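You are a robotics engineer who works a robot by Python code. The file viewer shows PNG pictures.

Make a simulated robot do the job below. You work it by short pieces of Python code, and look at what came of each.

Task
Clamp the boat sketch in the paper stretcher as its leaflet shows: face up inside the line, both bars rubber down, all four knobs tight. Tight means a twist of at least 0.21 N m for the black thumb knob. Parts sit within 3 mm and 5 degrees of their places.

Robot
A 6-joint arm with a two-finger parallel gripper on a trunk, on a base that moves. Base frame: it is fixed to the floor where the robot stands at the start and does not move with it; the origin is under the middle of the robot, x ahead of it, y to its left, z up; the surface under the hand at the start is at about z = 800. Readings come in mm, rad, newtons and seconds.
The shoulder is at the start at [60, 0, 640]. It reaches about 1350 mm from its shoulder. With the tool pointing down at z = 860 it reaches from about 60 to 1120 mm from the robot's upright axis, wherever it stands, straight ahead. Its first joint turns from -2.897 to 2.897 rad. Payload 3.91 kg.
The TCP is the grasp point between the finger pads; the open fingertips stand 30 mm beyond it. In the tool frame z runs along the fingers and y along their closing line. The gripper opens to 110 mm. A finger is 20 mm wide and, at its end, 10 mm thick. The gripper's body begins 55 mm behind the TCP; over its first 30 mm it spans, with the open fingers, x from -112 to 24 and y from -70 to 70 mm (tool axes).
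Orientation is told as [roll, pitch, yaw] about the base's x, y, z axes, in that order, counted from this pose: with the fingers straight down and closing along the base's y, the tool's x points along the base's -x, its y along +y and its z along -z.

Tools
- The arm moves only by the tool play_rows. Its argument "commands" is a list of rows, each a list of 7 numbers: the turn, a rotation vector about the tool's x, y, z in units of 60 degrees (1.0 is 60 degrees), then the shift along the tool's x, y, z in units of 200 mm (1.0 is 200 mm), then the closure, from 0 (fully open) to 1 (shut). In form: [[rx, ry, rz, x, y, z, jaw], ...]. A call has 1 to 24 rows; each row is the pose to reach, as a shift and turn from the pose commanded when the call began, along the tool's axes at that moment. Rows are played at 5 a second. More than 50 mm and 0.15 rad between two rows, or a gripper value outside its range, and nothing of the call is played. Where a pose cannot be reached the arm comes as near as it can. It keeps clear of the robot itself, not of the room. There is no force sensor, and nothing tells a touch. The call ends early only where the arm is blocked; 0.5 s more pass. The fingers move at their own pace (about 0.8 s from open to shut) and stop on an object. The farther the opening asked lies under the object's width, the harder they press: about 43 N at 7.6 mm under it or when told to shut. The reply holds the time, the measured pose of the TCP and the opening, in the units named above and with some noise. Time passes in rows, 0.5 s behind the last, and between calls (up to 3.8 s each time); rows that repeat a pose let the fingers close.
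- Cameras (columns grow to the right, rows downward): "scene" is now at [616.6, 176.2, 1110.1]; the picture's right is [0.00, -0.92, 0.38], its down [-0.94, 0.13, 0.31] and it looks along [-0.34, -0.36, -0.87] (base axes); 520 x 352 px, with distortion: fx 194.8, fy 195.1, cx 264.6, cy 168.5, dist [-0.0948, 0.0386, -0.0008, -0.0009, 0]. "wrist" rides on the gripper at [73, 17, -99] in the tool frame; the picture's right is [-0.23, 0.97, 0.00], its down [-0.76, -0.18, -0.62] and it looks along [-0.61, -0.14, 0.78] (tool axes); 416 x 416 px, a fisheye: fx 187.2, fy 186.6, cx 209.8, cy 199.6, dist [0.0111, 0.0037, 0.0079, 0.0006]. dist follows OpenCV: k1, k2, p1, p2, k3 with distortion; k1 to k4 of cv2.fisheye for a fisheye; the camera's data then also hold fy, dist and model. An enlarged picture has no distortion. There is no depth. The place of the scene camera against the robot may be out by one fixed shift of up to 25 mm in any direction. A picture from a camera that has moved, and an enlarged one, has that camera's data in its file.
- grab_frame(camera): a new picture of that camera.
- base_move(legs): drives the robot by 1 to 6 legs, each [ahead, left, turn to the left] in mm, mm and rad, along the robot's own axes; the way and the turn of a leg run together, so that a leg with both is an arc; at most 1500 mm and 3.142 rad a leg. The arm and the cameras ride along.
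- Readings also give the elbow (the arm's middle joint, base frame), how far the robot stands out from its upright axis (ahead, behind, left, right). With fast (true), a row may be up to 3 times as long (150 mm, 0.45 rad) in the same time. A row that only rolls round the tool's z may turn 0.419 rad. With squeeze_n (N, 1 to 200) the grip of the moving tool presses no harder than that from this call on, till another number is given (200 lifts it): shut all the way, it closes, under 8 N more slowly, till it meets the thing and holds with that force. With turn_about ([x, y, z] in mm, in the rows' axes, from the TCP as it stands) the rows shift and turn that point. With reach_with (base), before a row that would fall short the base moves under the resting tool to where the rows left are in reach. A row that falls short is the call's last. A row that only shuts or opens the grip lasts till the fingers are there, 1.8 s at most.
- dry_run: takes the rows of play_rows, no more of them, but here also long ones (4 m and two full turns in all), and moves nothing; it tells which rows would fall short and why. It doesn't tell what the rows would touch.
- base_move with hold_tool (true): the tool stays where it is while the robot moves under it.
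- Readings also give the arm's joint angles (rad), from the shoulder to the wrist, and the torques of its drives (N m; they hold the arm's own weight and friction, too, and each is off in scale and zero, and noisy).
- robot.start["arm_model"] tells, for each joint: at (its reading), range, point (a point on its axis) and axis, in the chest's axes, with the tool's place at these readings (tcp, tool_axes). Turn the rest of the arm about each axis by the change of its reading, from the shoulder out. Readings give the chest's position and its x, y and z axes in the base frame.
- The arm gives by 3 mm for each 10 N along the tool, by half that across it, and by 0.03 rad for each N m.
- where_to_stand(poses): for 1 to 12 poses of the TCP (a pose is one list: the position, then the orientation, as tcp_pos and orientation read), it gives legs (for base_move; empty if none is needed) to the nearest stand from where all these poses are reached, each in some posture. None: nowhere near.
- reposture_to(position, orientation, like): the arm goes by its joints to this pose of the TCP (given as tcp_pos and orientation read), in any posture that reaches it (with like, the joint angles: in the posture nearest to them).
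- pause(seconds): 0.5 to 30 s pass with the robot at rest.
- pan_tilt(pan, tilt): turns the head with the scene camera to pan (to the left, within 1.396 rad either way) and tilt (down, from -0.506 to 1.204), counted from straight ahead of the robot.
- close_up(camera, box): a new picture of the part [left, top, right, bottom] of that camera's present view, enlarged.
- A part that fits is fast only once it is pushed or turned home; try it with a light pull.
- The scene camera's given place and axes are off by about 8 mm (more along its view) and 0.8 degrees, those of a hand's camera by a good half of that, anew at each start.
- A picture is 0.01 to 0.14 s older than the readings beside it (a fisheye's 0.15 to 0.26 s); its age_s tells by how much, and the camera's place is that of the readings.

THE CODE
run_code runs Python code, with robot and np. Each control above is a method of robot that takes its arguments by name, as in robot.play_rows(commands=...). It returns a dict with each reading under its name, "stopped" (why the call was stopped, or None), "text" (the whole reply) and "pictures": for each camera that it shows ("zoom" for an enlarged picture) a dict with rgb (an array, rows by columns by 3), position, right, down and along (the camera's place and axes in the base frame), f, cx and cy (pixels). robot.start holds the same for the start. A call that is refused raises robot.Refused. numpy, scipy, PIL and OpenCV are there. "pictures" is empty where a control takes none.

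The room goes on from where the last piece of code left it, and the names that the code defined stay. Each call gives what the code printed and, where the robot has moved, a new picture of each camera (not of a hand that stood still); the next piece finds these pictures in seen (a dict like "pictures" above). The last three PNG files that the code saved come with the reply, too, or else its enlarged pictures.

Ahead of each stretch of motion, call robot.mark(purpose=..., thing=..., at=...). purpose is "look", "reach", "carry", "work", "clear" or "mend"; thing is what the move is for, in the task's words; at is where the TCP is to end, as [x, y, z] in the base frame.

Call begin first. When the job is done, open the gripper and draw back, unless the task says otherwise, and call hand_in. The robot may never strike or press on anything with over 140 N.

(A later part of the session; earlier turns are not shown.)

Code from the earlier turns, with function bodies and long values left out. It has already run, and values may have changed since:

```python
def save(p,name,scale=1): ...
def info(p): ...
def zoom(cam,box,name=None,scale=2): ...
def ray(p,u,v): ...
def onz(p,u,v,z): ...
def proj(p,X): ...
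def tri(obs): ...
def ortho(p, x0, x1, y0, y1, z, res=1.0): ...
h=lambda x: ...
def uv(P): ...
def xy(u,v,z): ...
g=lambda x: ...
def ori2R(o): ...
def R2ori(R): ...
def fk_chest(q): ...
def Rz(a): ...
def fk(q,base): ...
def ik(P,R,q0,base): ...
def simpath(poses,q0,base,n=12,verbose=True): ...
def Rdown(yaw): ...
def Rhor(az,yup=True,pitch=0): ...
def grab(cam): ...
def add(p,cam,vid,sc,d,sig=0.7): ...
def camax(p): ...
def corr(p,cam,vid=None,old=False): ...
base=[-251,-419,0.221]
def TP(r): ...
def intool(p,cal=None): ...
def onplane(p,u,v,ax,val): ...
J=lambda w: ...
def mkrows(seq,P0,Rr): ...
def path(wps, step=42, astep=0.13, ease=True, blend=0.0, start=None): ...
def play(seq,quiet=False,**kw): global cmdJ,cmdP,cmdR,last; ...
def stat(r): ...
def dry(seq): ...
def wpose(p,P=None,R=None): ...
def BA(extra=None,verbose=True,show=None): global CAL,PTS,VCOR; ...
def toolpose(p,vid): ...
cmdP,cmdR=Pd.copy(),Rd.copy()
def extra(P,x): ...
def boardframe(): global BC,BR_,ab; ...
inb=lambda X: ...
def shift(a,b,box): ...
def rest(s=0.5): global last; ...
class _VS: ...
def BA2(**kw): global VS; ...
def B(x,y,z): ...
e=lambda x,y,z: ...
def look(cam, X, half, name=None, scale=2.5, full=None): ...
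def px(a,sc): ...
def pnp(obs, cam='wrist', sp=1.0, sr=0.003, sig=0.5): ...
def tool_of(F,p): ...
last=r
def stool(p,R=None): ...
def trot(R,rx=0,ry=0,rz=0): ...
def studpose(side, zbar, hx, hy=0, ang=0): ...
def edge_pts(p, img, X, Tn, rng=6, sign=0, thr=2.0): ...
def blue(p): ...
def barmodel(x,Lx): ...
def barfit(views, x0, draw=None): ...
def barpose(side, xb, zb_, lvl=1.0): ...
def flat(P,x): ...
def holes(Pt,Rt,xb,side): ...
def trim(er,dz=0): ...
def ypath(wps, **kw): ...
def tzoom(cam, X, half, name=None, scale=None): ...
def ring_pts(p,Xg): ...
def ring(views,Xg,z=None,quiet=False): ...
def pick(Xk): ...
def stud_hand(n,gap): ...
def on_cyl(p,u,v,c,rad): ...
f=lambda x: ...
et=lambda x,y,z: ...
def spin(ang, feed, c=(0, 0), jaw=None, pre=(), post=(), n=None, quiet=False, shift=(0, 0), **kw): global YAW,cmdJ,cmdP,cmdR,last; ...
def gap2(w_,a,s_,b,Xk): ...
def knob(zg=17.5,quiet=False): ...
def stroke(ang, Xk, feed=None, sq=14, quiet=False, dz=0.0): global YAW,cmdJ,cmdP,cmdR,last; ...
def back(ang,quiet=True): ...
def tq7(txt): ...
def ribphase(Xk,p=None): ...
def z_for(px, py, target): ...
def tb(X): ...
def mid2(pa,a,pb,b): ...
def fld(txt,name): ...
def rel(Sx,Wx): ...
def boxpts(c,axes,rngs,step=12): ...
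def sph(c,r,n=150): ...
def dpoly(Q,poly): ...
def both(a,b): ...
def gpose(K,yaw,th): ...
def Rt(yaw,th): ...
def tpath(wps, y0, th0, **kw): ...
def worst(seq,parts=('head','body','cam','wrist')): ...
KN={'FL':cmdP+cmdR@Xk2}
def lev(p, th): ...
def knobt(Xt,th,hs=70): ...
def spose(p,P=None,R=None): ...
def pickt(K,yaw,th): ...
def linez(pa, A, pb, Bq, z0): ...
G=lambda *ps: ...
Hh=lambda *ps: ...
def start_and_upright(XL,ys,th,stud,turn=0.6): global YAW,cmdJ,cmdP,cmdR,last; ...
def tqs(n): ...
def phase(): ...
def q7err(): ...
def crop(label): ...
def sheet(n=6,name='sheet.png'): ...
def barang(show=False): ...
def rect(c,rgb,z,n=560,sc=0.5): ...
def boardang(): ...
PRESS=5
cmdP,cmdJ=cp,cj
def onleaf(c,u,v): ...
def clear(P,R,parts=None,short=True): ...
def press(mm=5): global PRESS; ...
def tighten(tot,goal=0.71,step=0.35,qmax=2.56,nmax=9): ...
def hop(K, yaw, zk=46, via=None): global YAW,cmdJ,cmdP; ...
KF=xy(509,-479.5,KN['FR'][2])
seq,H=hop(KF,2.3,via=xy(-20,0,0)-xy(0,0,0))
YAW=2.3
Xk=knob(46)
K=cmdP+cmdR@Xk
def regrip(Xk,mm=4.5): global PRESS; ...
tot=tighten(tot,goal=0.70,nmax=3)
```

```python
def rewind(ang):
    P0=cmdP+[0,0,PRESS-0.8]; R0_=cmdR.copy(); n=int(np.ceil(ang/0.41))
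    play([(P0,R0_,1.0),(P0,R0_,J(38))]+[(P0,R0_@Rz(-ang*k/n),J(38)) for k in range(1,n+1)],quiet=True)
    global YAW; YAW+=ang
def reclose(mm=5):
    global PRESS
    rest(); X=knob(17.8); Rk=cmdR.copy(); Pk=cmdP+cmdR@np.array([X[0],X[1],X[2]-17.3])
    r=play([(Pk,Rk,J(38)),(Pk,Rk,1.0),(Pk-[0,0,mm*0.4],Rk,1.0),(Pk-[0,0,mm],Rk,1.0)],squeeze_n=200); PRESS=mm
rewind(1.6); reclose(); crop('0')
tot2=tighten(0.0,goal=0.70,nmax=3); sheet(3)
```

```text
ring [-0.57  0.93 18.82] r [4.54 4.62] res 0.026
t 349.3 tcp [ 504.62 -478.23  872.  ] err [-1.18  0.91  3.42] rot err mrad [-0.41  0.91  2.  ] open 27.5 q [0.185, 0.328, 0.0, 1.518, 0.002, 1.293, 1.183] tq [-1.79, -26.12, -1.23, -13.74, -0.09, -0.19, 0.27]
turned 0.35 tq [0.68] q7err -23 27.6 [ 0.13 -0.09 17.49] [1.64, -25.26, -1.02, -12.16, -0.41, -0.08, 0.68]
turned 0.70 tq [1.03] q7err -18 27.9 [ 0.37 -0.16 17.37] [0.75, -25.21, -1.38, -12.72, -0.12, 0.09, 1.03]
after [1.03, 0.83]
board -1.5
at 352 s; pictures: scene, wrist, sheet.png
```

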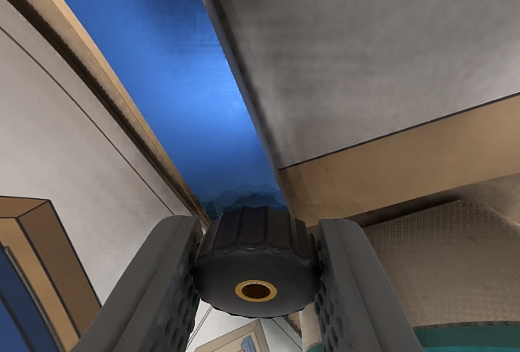

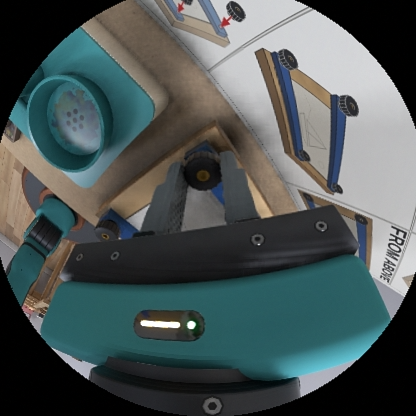

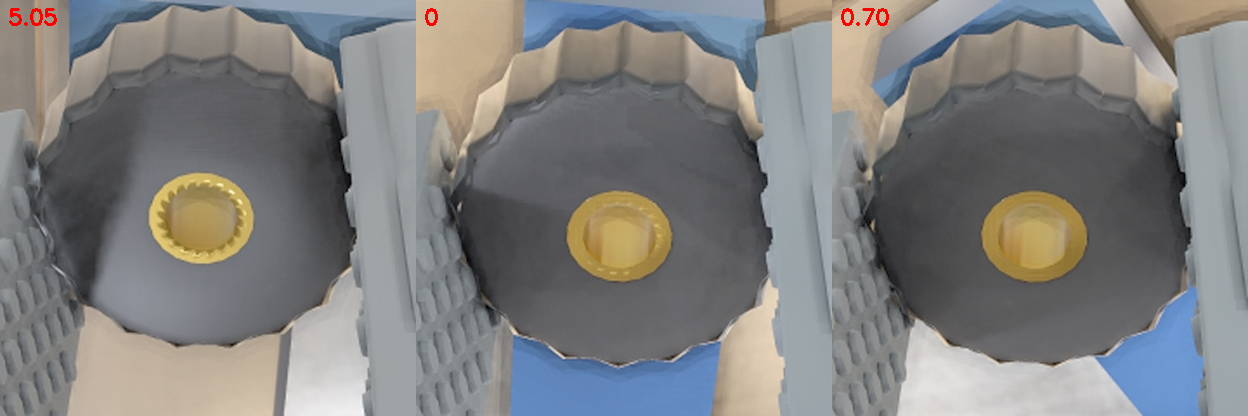

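```python
KN['FL']=cmdP+[0,0,PRESS-0.8]+cmdR@np.array([0.3,0,17.4]); print(uv(KN['FL']),YAW)
KL=xy(374.3,-467.5,KN['FL'][2]+0.5); qs,_=ik(KL+[0,0,17],Rdown(0),[0.2,0.1,0,1.7,0,1.2,0],base); yw=qs[6]+2.82
seq,H=hop(KL,yw,via=xy(0,-15,0)-xy(0,0,0))
q=simpath([(P,R) for P,R,j in seq[3::3]]+[seq[-1][:2]],last['joint angles'],base,n=4)
assert worst(seq[4:],('head','cam','body'))[0]>15 and abs(q[6]+2.82)<0.05
robot.mark(purpose='reach',thing='black thumb knob',at=H.tolist())
r=play(seq,fast=True); YAW=yw
rest(); W=grab('wrist'); S=grab('scene'); Xk=knob(46); K=cmdP+cmdR@Xk; print(uv(K))
```

```text
[ 505.75 -478.92  855.28] -1.8500000000000005
18 (41, 'head-leaf', 2) [873, 873, 882, 900, 910, 913, 914, 916, 917, 918, 919, 917, 914, 911, 908, 905, 903, 902]
[ 505. -479.  900.] [0.19, 0.33, 0.0, 1.48, -0.0, 1.34, 1.4] err 0.0 margin 0.67 step 0.12 min|q6| 1.30
[ 480. -483.  914.] [0.2, 0.28, 0.0, 1.52, -0.0, 1.35, 0.42] err 0.0 margin 0.66 step 0.25 min|q6| 1.34
[ 449. -487.  918.] [0.21, 0.23, 0.0, 1.58, -0.0, 1.34, -0.57] err 0.0 margin 0.66 step 0.25 min|q6| 1.34
[ 417. -481.  914.] [0.21, 0.18, 0.0, 1.66, -0.0, 1.31, -1.54] err 0.0 margin 0.68 step 0.24 min|q6| 1.31
[ 385. -471.  905.] [0.2, 0.13, 0.0, 1.74, -0.0, 1.28, -2.5] err 0.0 margin 0.50 step 0.24 min|q6| 1.28
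[ 374. -468.  902.] [0.2, 0.11, 0.0, 1.76, -0.0, 1.27, -2.82] err 0.0 margin 0.18 step 0.08 min|q6| 1.27
t 356.0 tcp [ 373.37 -467.8   900.5 ] err [-0.93 -0.3  -1.28] rot err mrad [1.25 0.66 4.01] open 43.9 q [0.197, 0.101, 0.0, 1.766, 0.002, 1.271, -2.824] tq [-0.76, -22.82, -0.87, -16.81, -0.14, 0.23, 0.32]
ring [ 0.63  0.75 43.98] r [4.46 4.65] res 0.086
[ 374.52 -468.45  857.79]
at 357 s; pictures: scene, wrist, 819_zoom.png, 820_zoom.png
```

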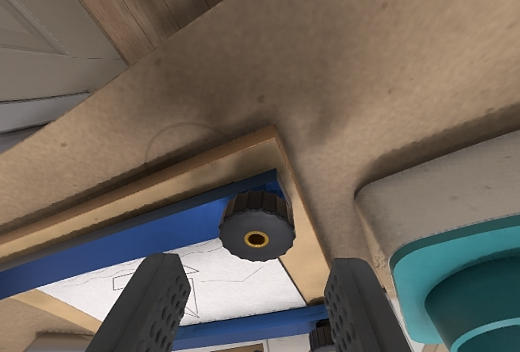

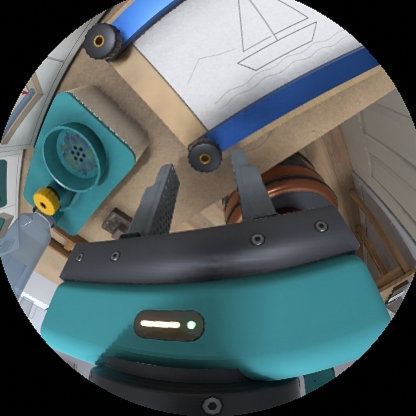

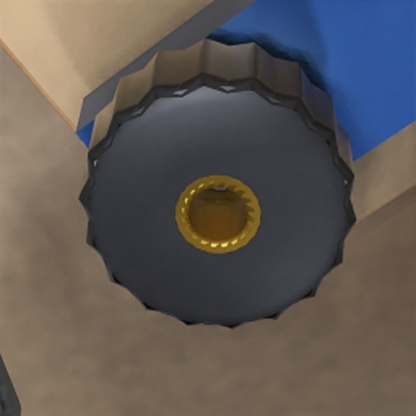

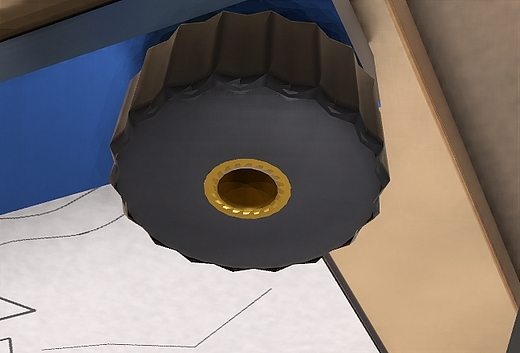

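```python
Pk=cmdP+cmdR@np.array([Xk[0],Xk[1],Xk[2]-16.8]); Rk=cmdR.copy(); hg=Xk[2]-16.8
robot.mark(purpose='reach',thing='black thumb knob',at=Pk.tolist())
r=play([(Pk+[0,0,hg*0.55],Rk,J(42)),(Pk+[0,0,hg*0.15],Rk,J(39)),(Pk,Rk,J(38))],quiet=True)
robot.mark(purpose='work',thing='black thumb knob',at=Pk.tolist())
reclose(); crop('0'); assert 26<last['opening']<30
X=knob(); spin(2.8,0.42,c=X[:2],quiet=True); print('turned 2.8',tqs(1),q7err()); crop('2.8')
tot=2.8
if last['joint torques'][-1]<0.66: tot=tighten(tot,goal=0.70,nmax=8)
sheet(3)
```

```text
ring [-0.65  0.08 16.92] r [4.52 4.5 ] res 0.054
t 359.6 tcp [ 372.59 -468.77  873.6 ] err [-1.32 -0.55  3.63] rot err mrad [-3.46 -1.03  1.01] open 28.1 q [0.197, 0.112, 0.0, 1.805, -0.002, 1.22, -2.82] tq [-2.56, -19.01, -0.85, -13.21, 0.48, 0.3, 0.3]
ring [-0.45 -0.02 17.48] r [4.53 4.43] res 0.058
turned 2.8 [0.51] -10.053327029893161
turned 3.15 tq [0.54] q7err -15 28.1 [-0.28 -0.05 17.43] [-2.86, -17.91, -1.22, -13.68, 0.11, 0.03, 0.54]
turned 3.50 tq [0.48] q7err -12 28.1 [-0.33 -0.12 17.42] [-1.53, -17.5, -1.42, -12.56, -0.04, -0.16, 0.48]
turned 3.85 tq [0.59] q7err -15 28.1 [-0.35 -0.12 17.46] [0.42, -17.61, -0.7, -11.18, -0.12, 0.51, 0.59]
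turned 4.20 tq [0.69] q7err -18 28.1 [-0.39 -0.15 17.52] [-1.29, -16.85, -1.53, -11.65, 0.0, 0.14, 0.69]
turned 4.55 tq [0.76] q7err -22 28.0 [-0.42 -0.14 17.57] [0.87, -17.29, -1.16, -11.55, 0.0, 0.19, 0.76]
after [0.76, 0.45]
board -2.0
at 367 s; pictures: scene, wrist, sheet.png
```

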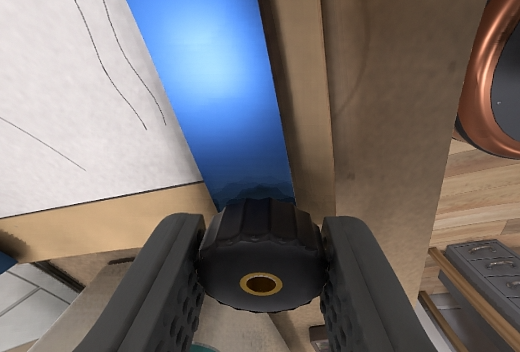

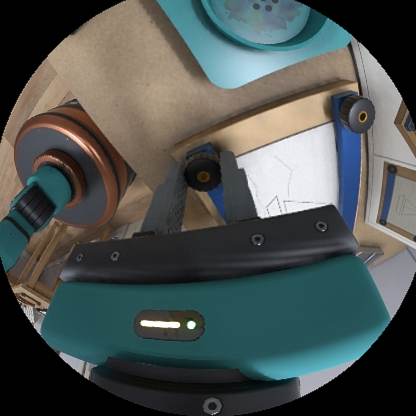

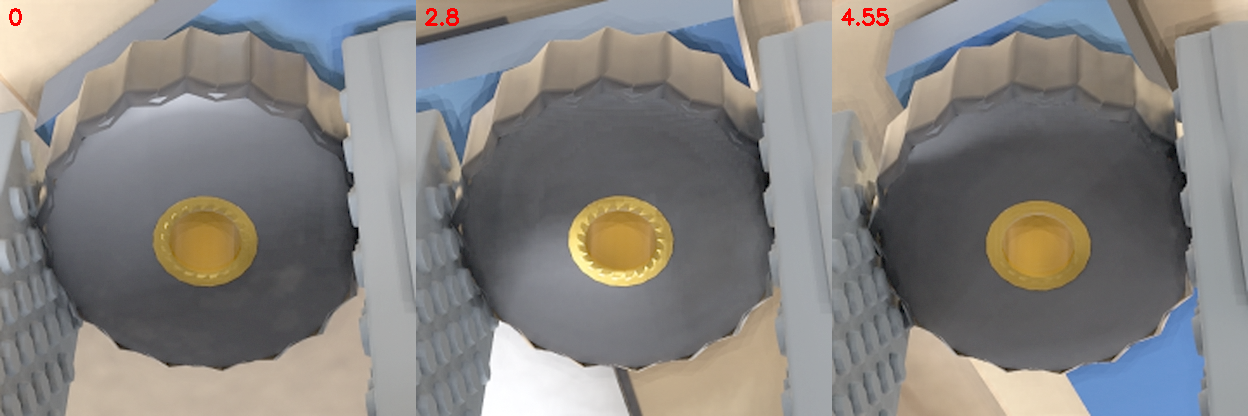

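```python
P0=cmdP+[0,0,PRESS-0.8]; HE=xy(400,-590,1020); y0=YAW; print(y0)
cp,cj=cmdP,cmdJ; cmdP,cmdJ=P0,J(44)
sq=tpath([(P0+[0,0,45],y0,0,J(48)),(HE,y0+0.3,0,0.0)],y0,0); cmdP,cmdJ=cp,cj
seq=[(P0,cmdR.copy(),1.0),(P0,cmdR.copy(),J(44))]+sq; tx=dry(seq); print(tx,worst(seq[2:],('head','cam','body')))
assert 'every row' in tx
robot.mark(purpose='clear',thing='black thumb knob',at=HE.tolist())
r=play(seq); YAW=y0+0.3
rest(); W=grab('wrist'); S=grab('scene'); save(W,'a.png',2.5); save(S,'b.png',2)
zf=look('wrist',B(0,0,10),85,'c.png',2.5,full=W)
```

```text
-1.7080148539115472
every row is in reach (60, 'head-board', 0)
t 369.1 tcp [ 399.05 -587.11 1018.4 ] err [-0.95  2.89 -1.6 ] rot err mrad [ 1.31 -1.81 -0.99] open 109.5 q [0.363, 0.169, 0.0, 1.468, 0.002, 1.499, 1.265] tq [0.01, -26.63, -0.85, -18.76, -0.28, 0.14, 0.39]
at 370 s; pictures: scene, wrist, a.png, b.png, c.png
```

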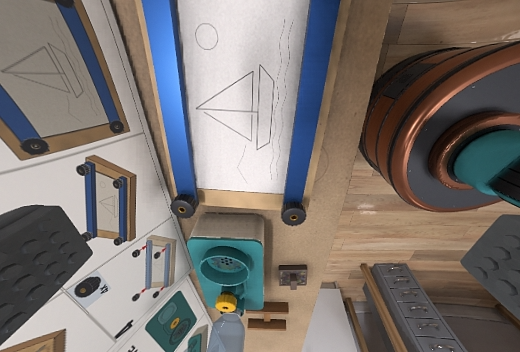

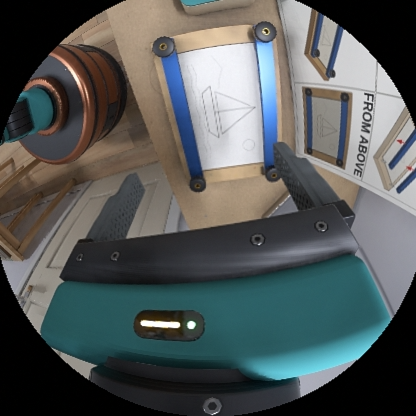

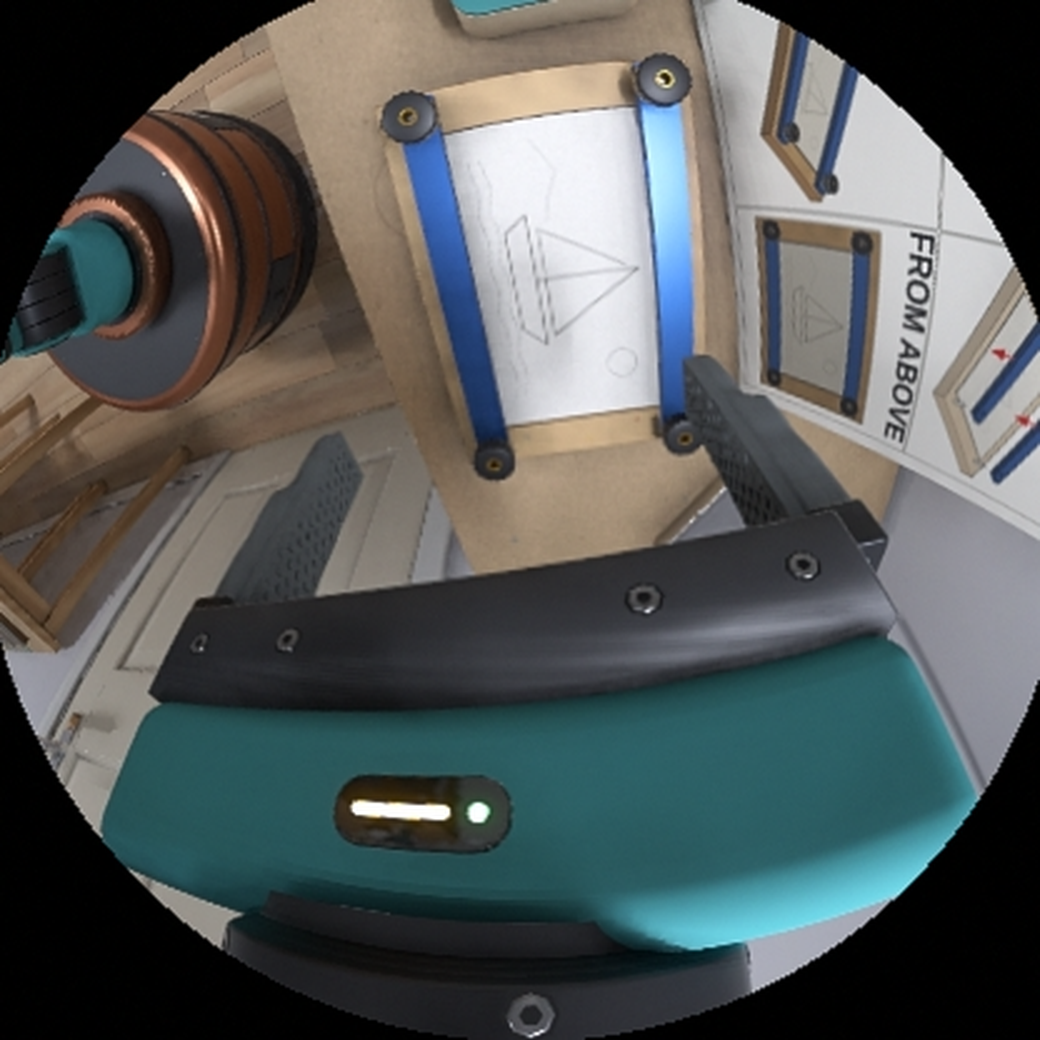

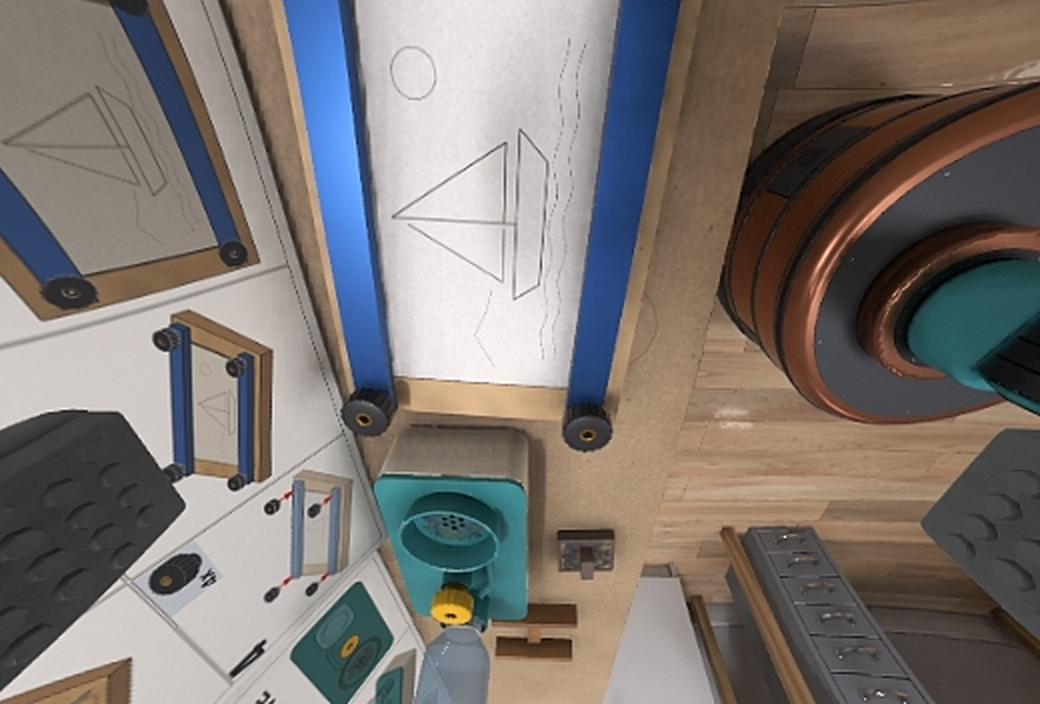

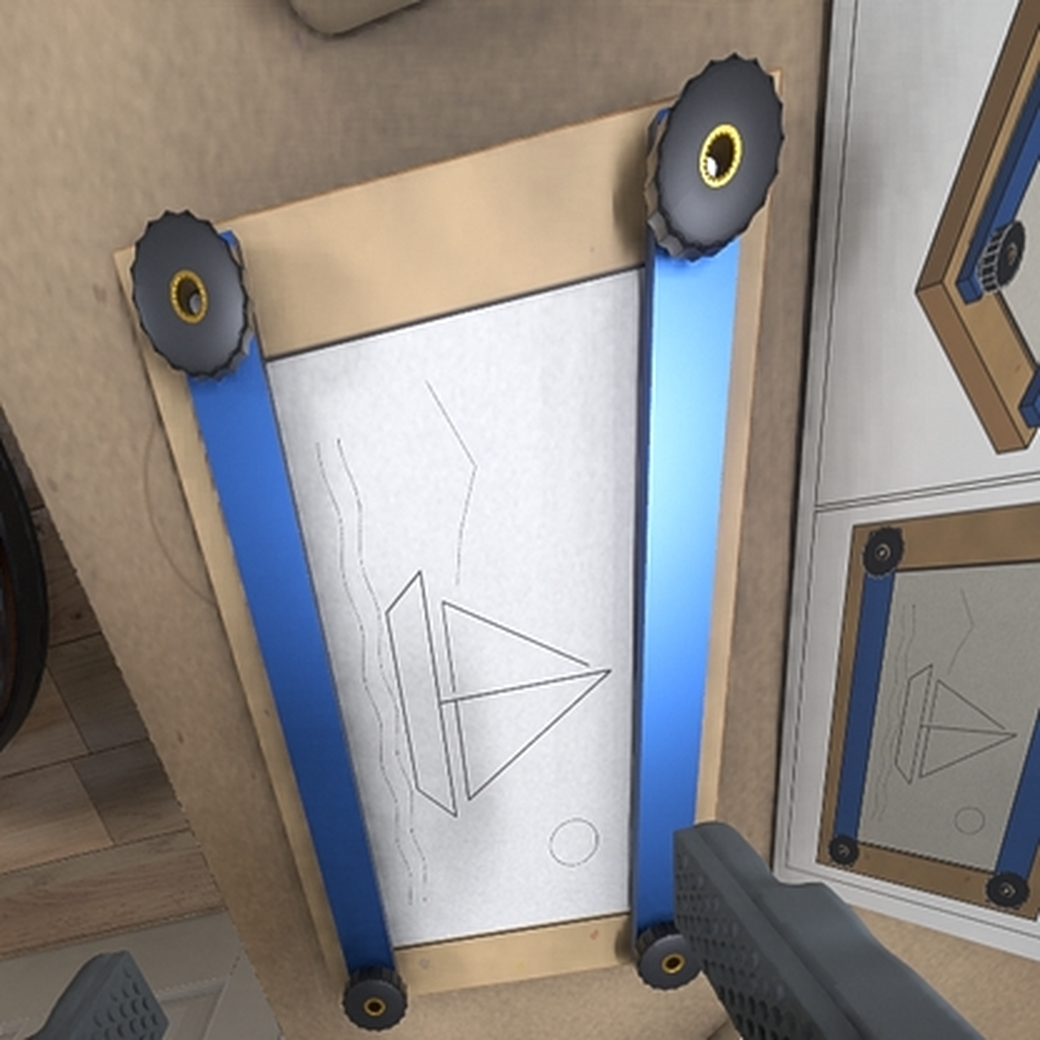

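```python
za=zoom('wrist',[200,28,236,64],'a.png',2); zb_=zoom('wrist',[214,148,250,184],'b.png',2)
cw=wpose(W)
Pk_={n:uv(onz(cw,g(a),g(b),856)) for n,(a,b) in {'NL':(408,116),'FL':(665,78),'NR':(494,464),'FR':(684,438)}.items()}
for n in Pk_: print(n,Pk_[n],uv(PTS['t'+n]))
zc_=zoom('scene',[195,170,290,215],'c.png',2)
```

```text
NL [ 373.51 -469.35  856.  ] [ 370.61 -467.42  845.46]
FL [ 504.79 -479.14  856.  ] [ 501.67 -476.33  845.56]
NR [ 356.89 -691.3   856.  ] [ 355.46 -690.12  845.47]
FR [ 487.07 -700.75  856.  ] [ 486.54 -698.96  845.49]
at 370 s; pictures: a.png, b.png, c.png
```

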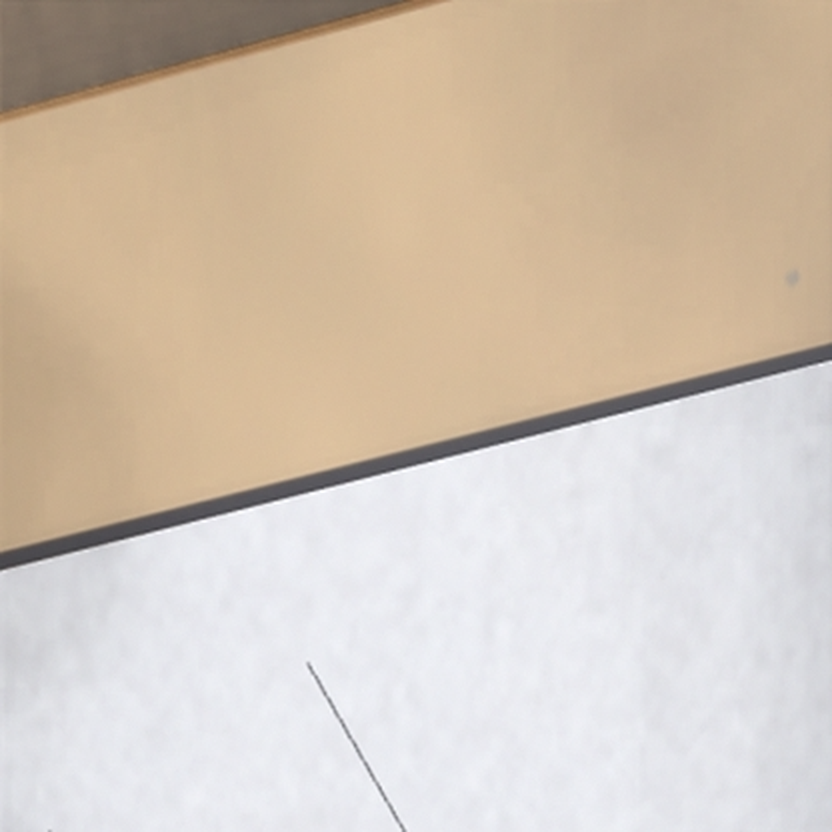

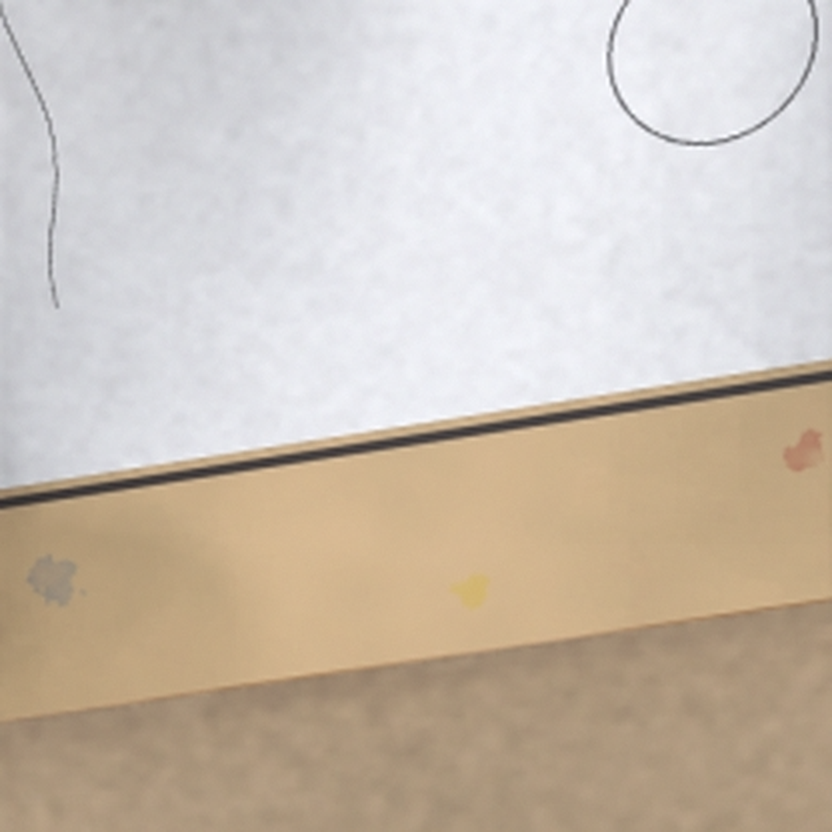

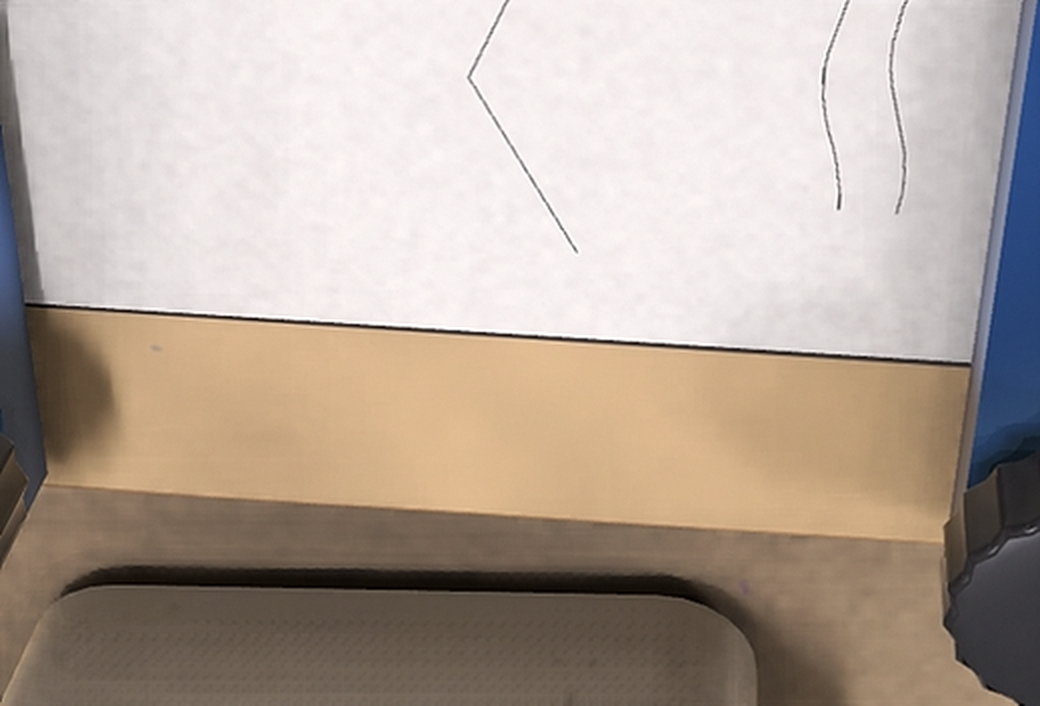

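Request:
hand_in()

```text
Handed in.
```

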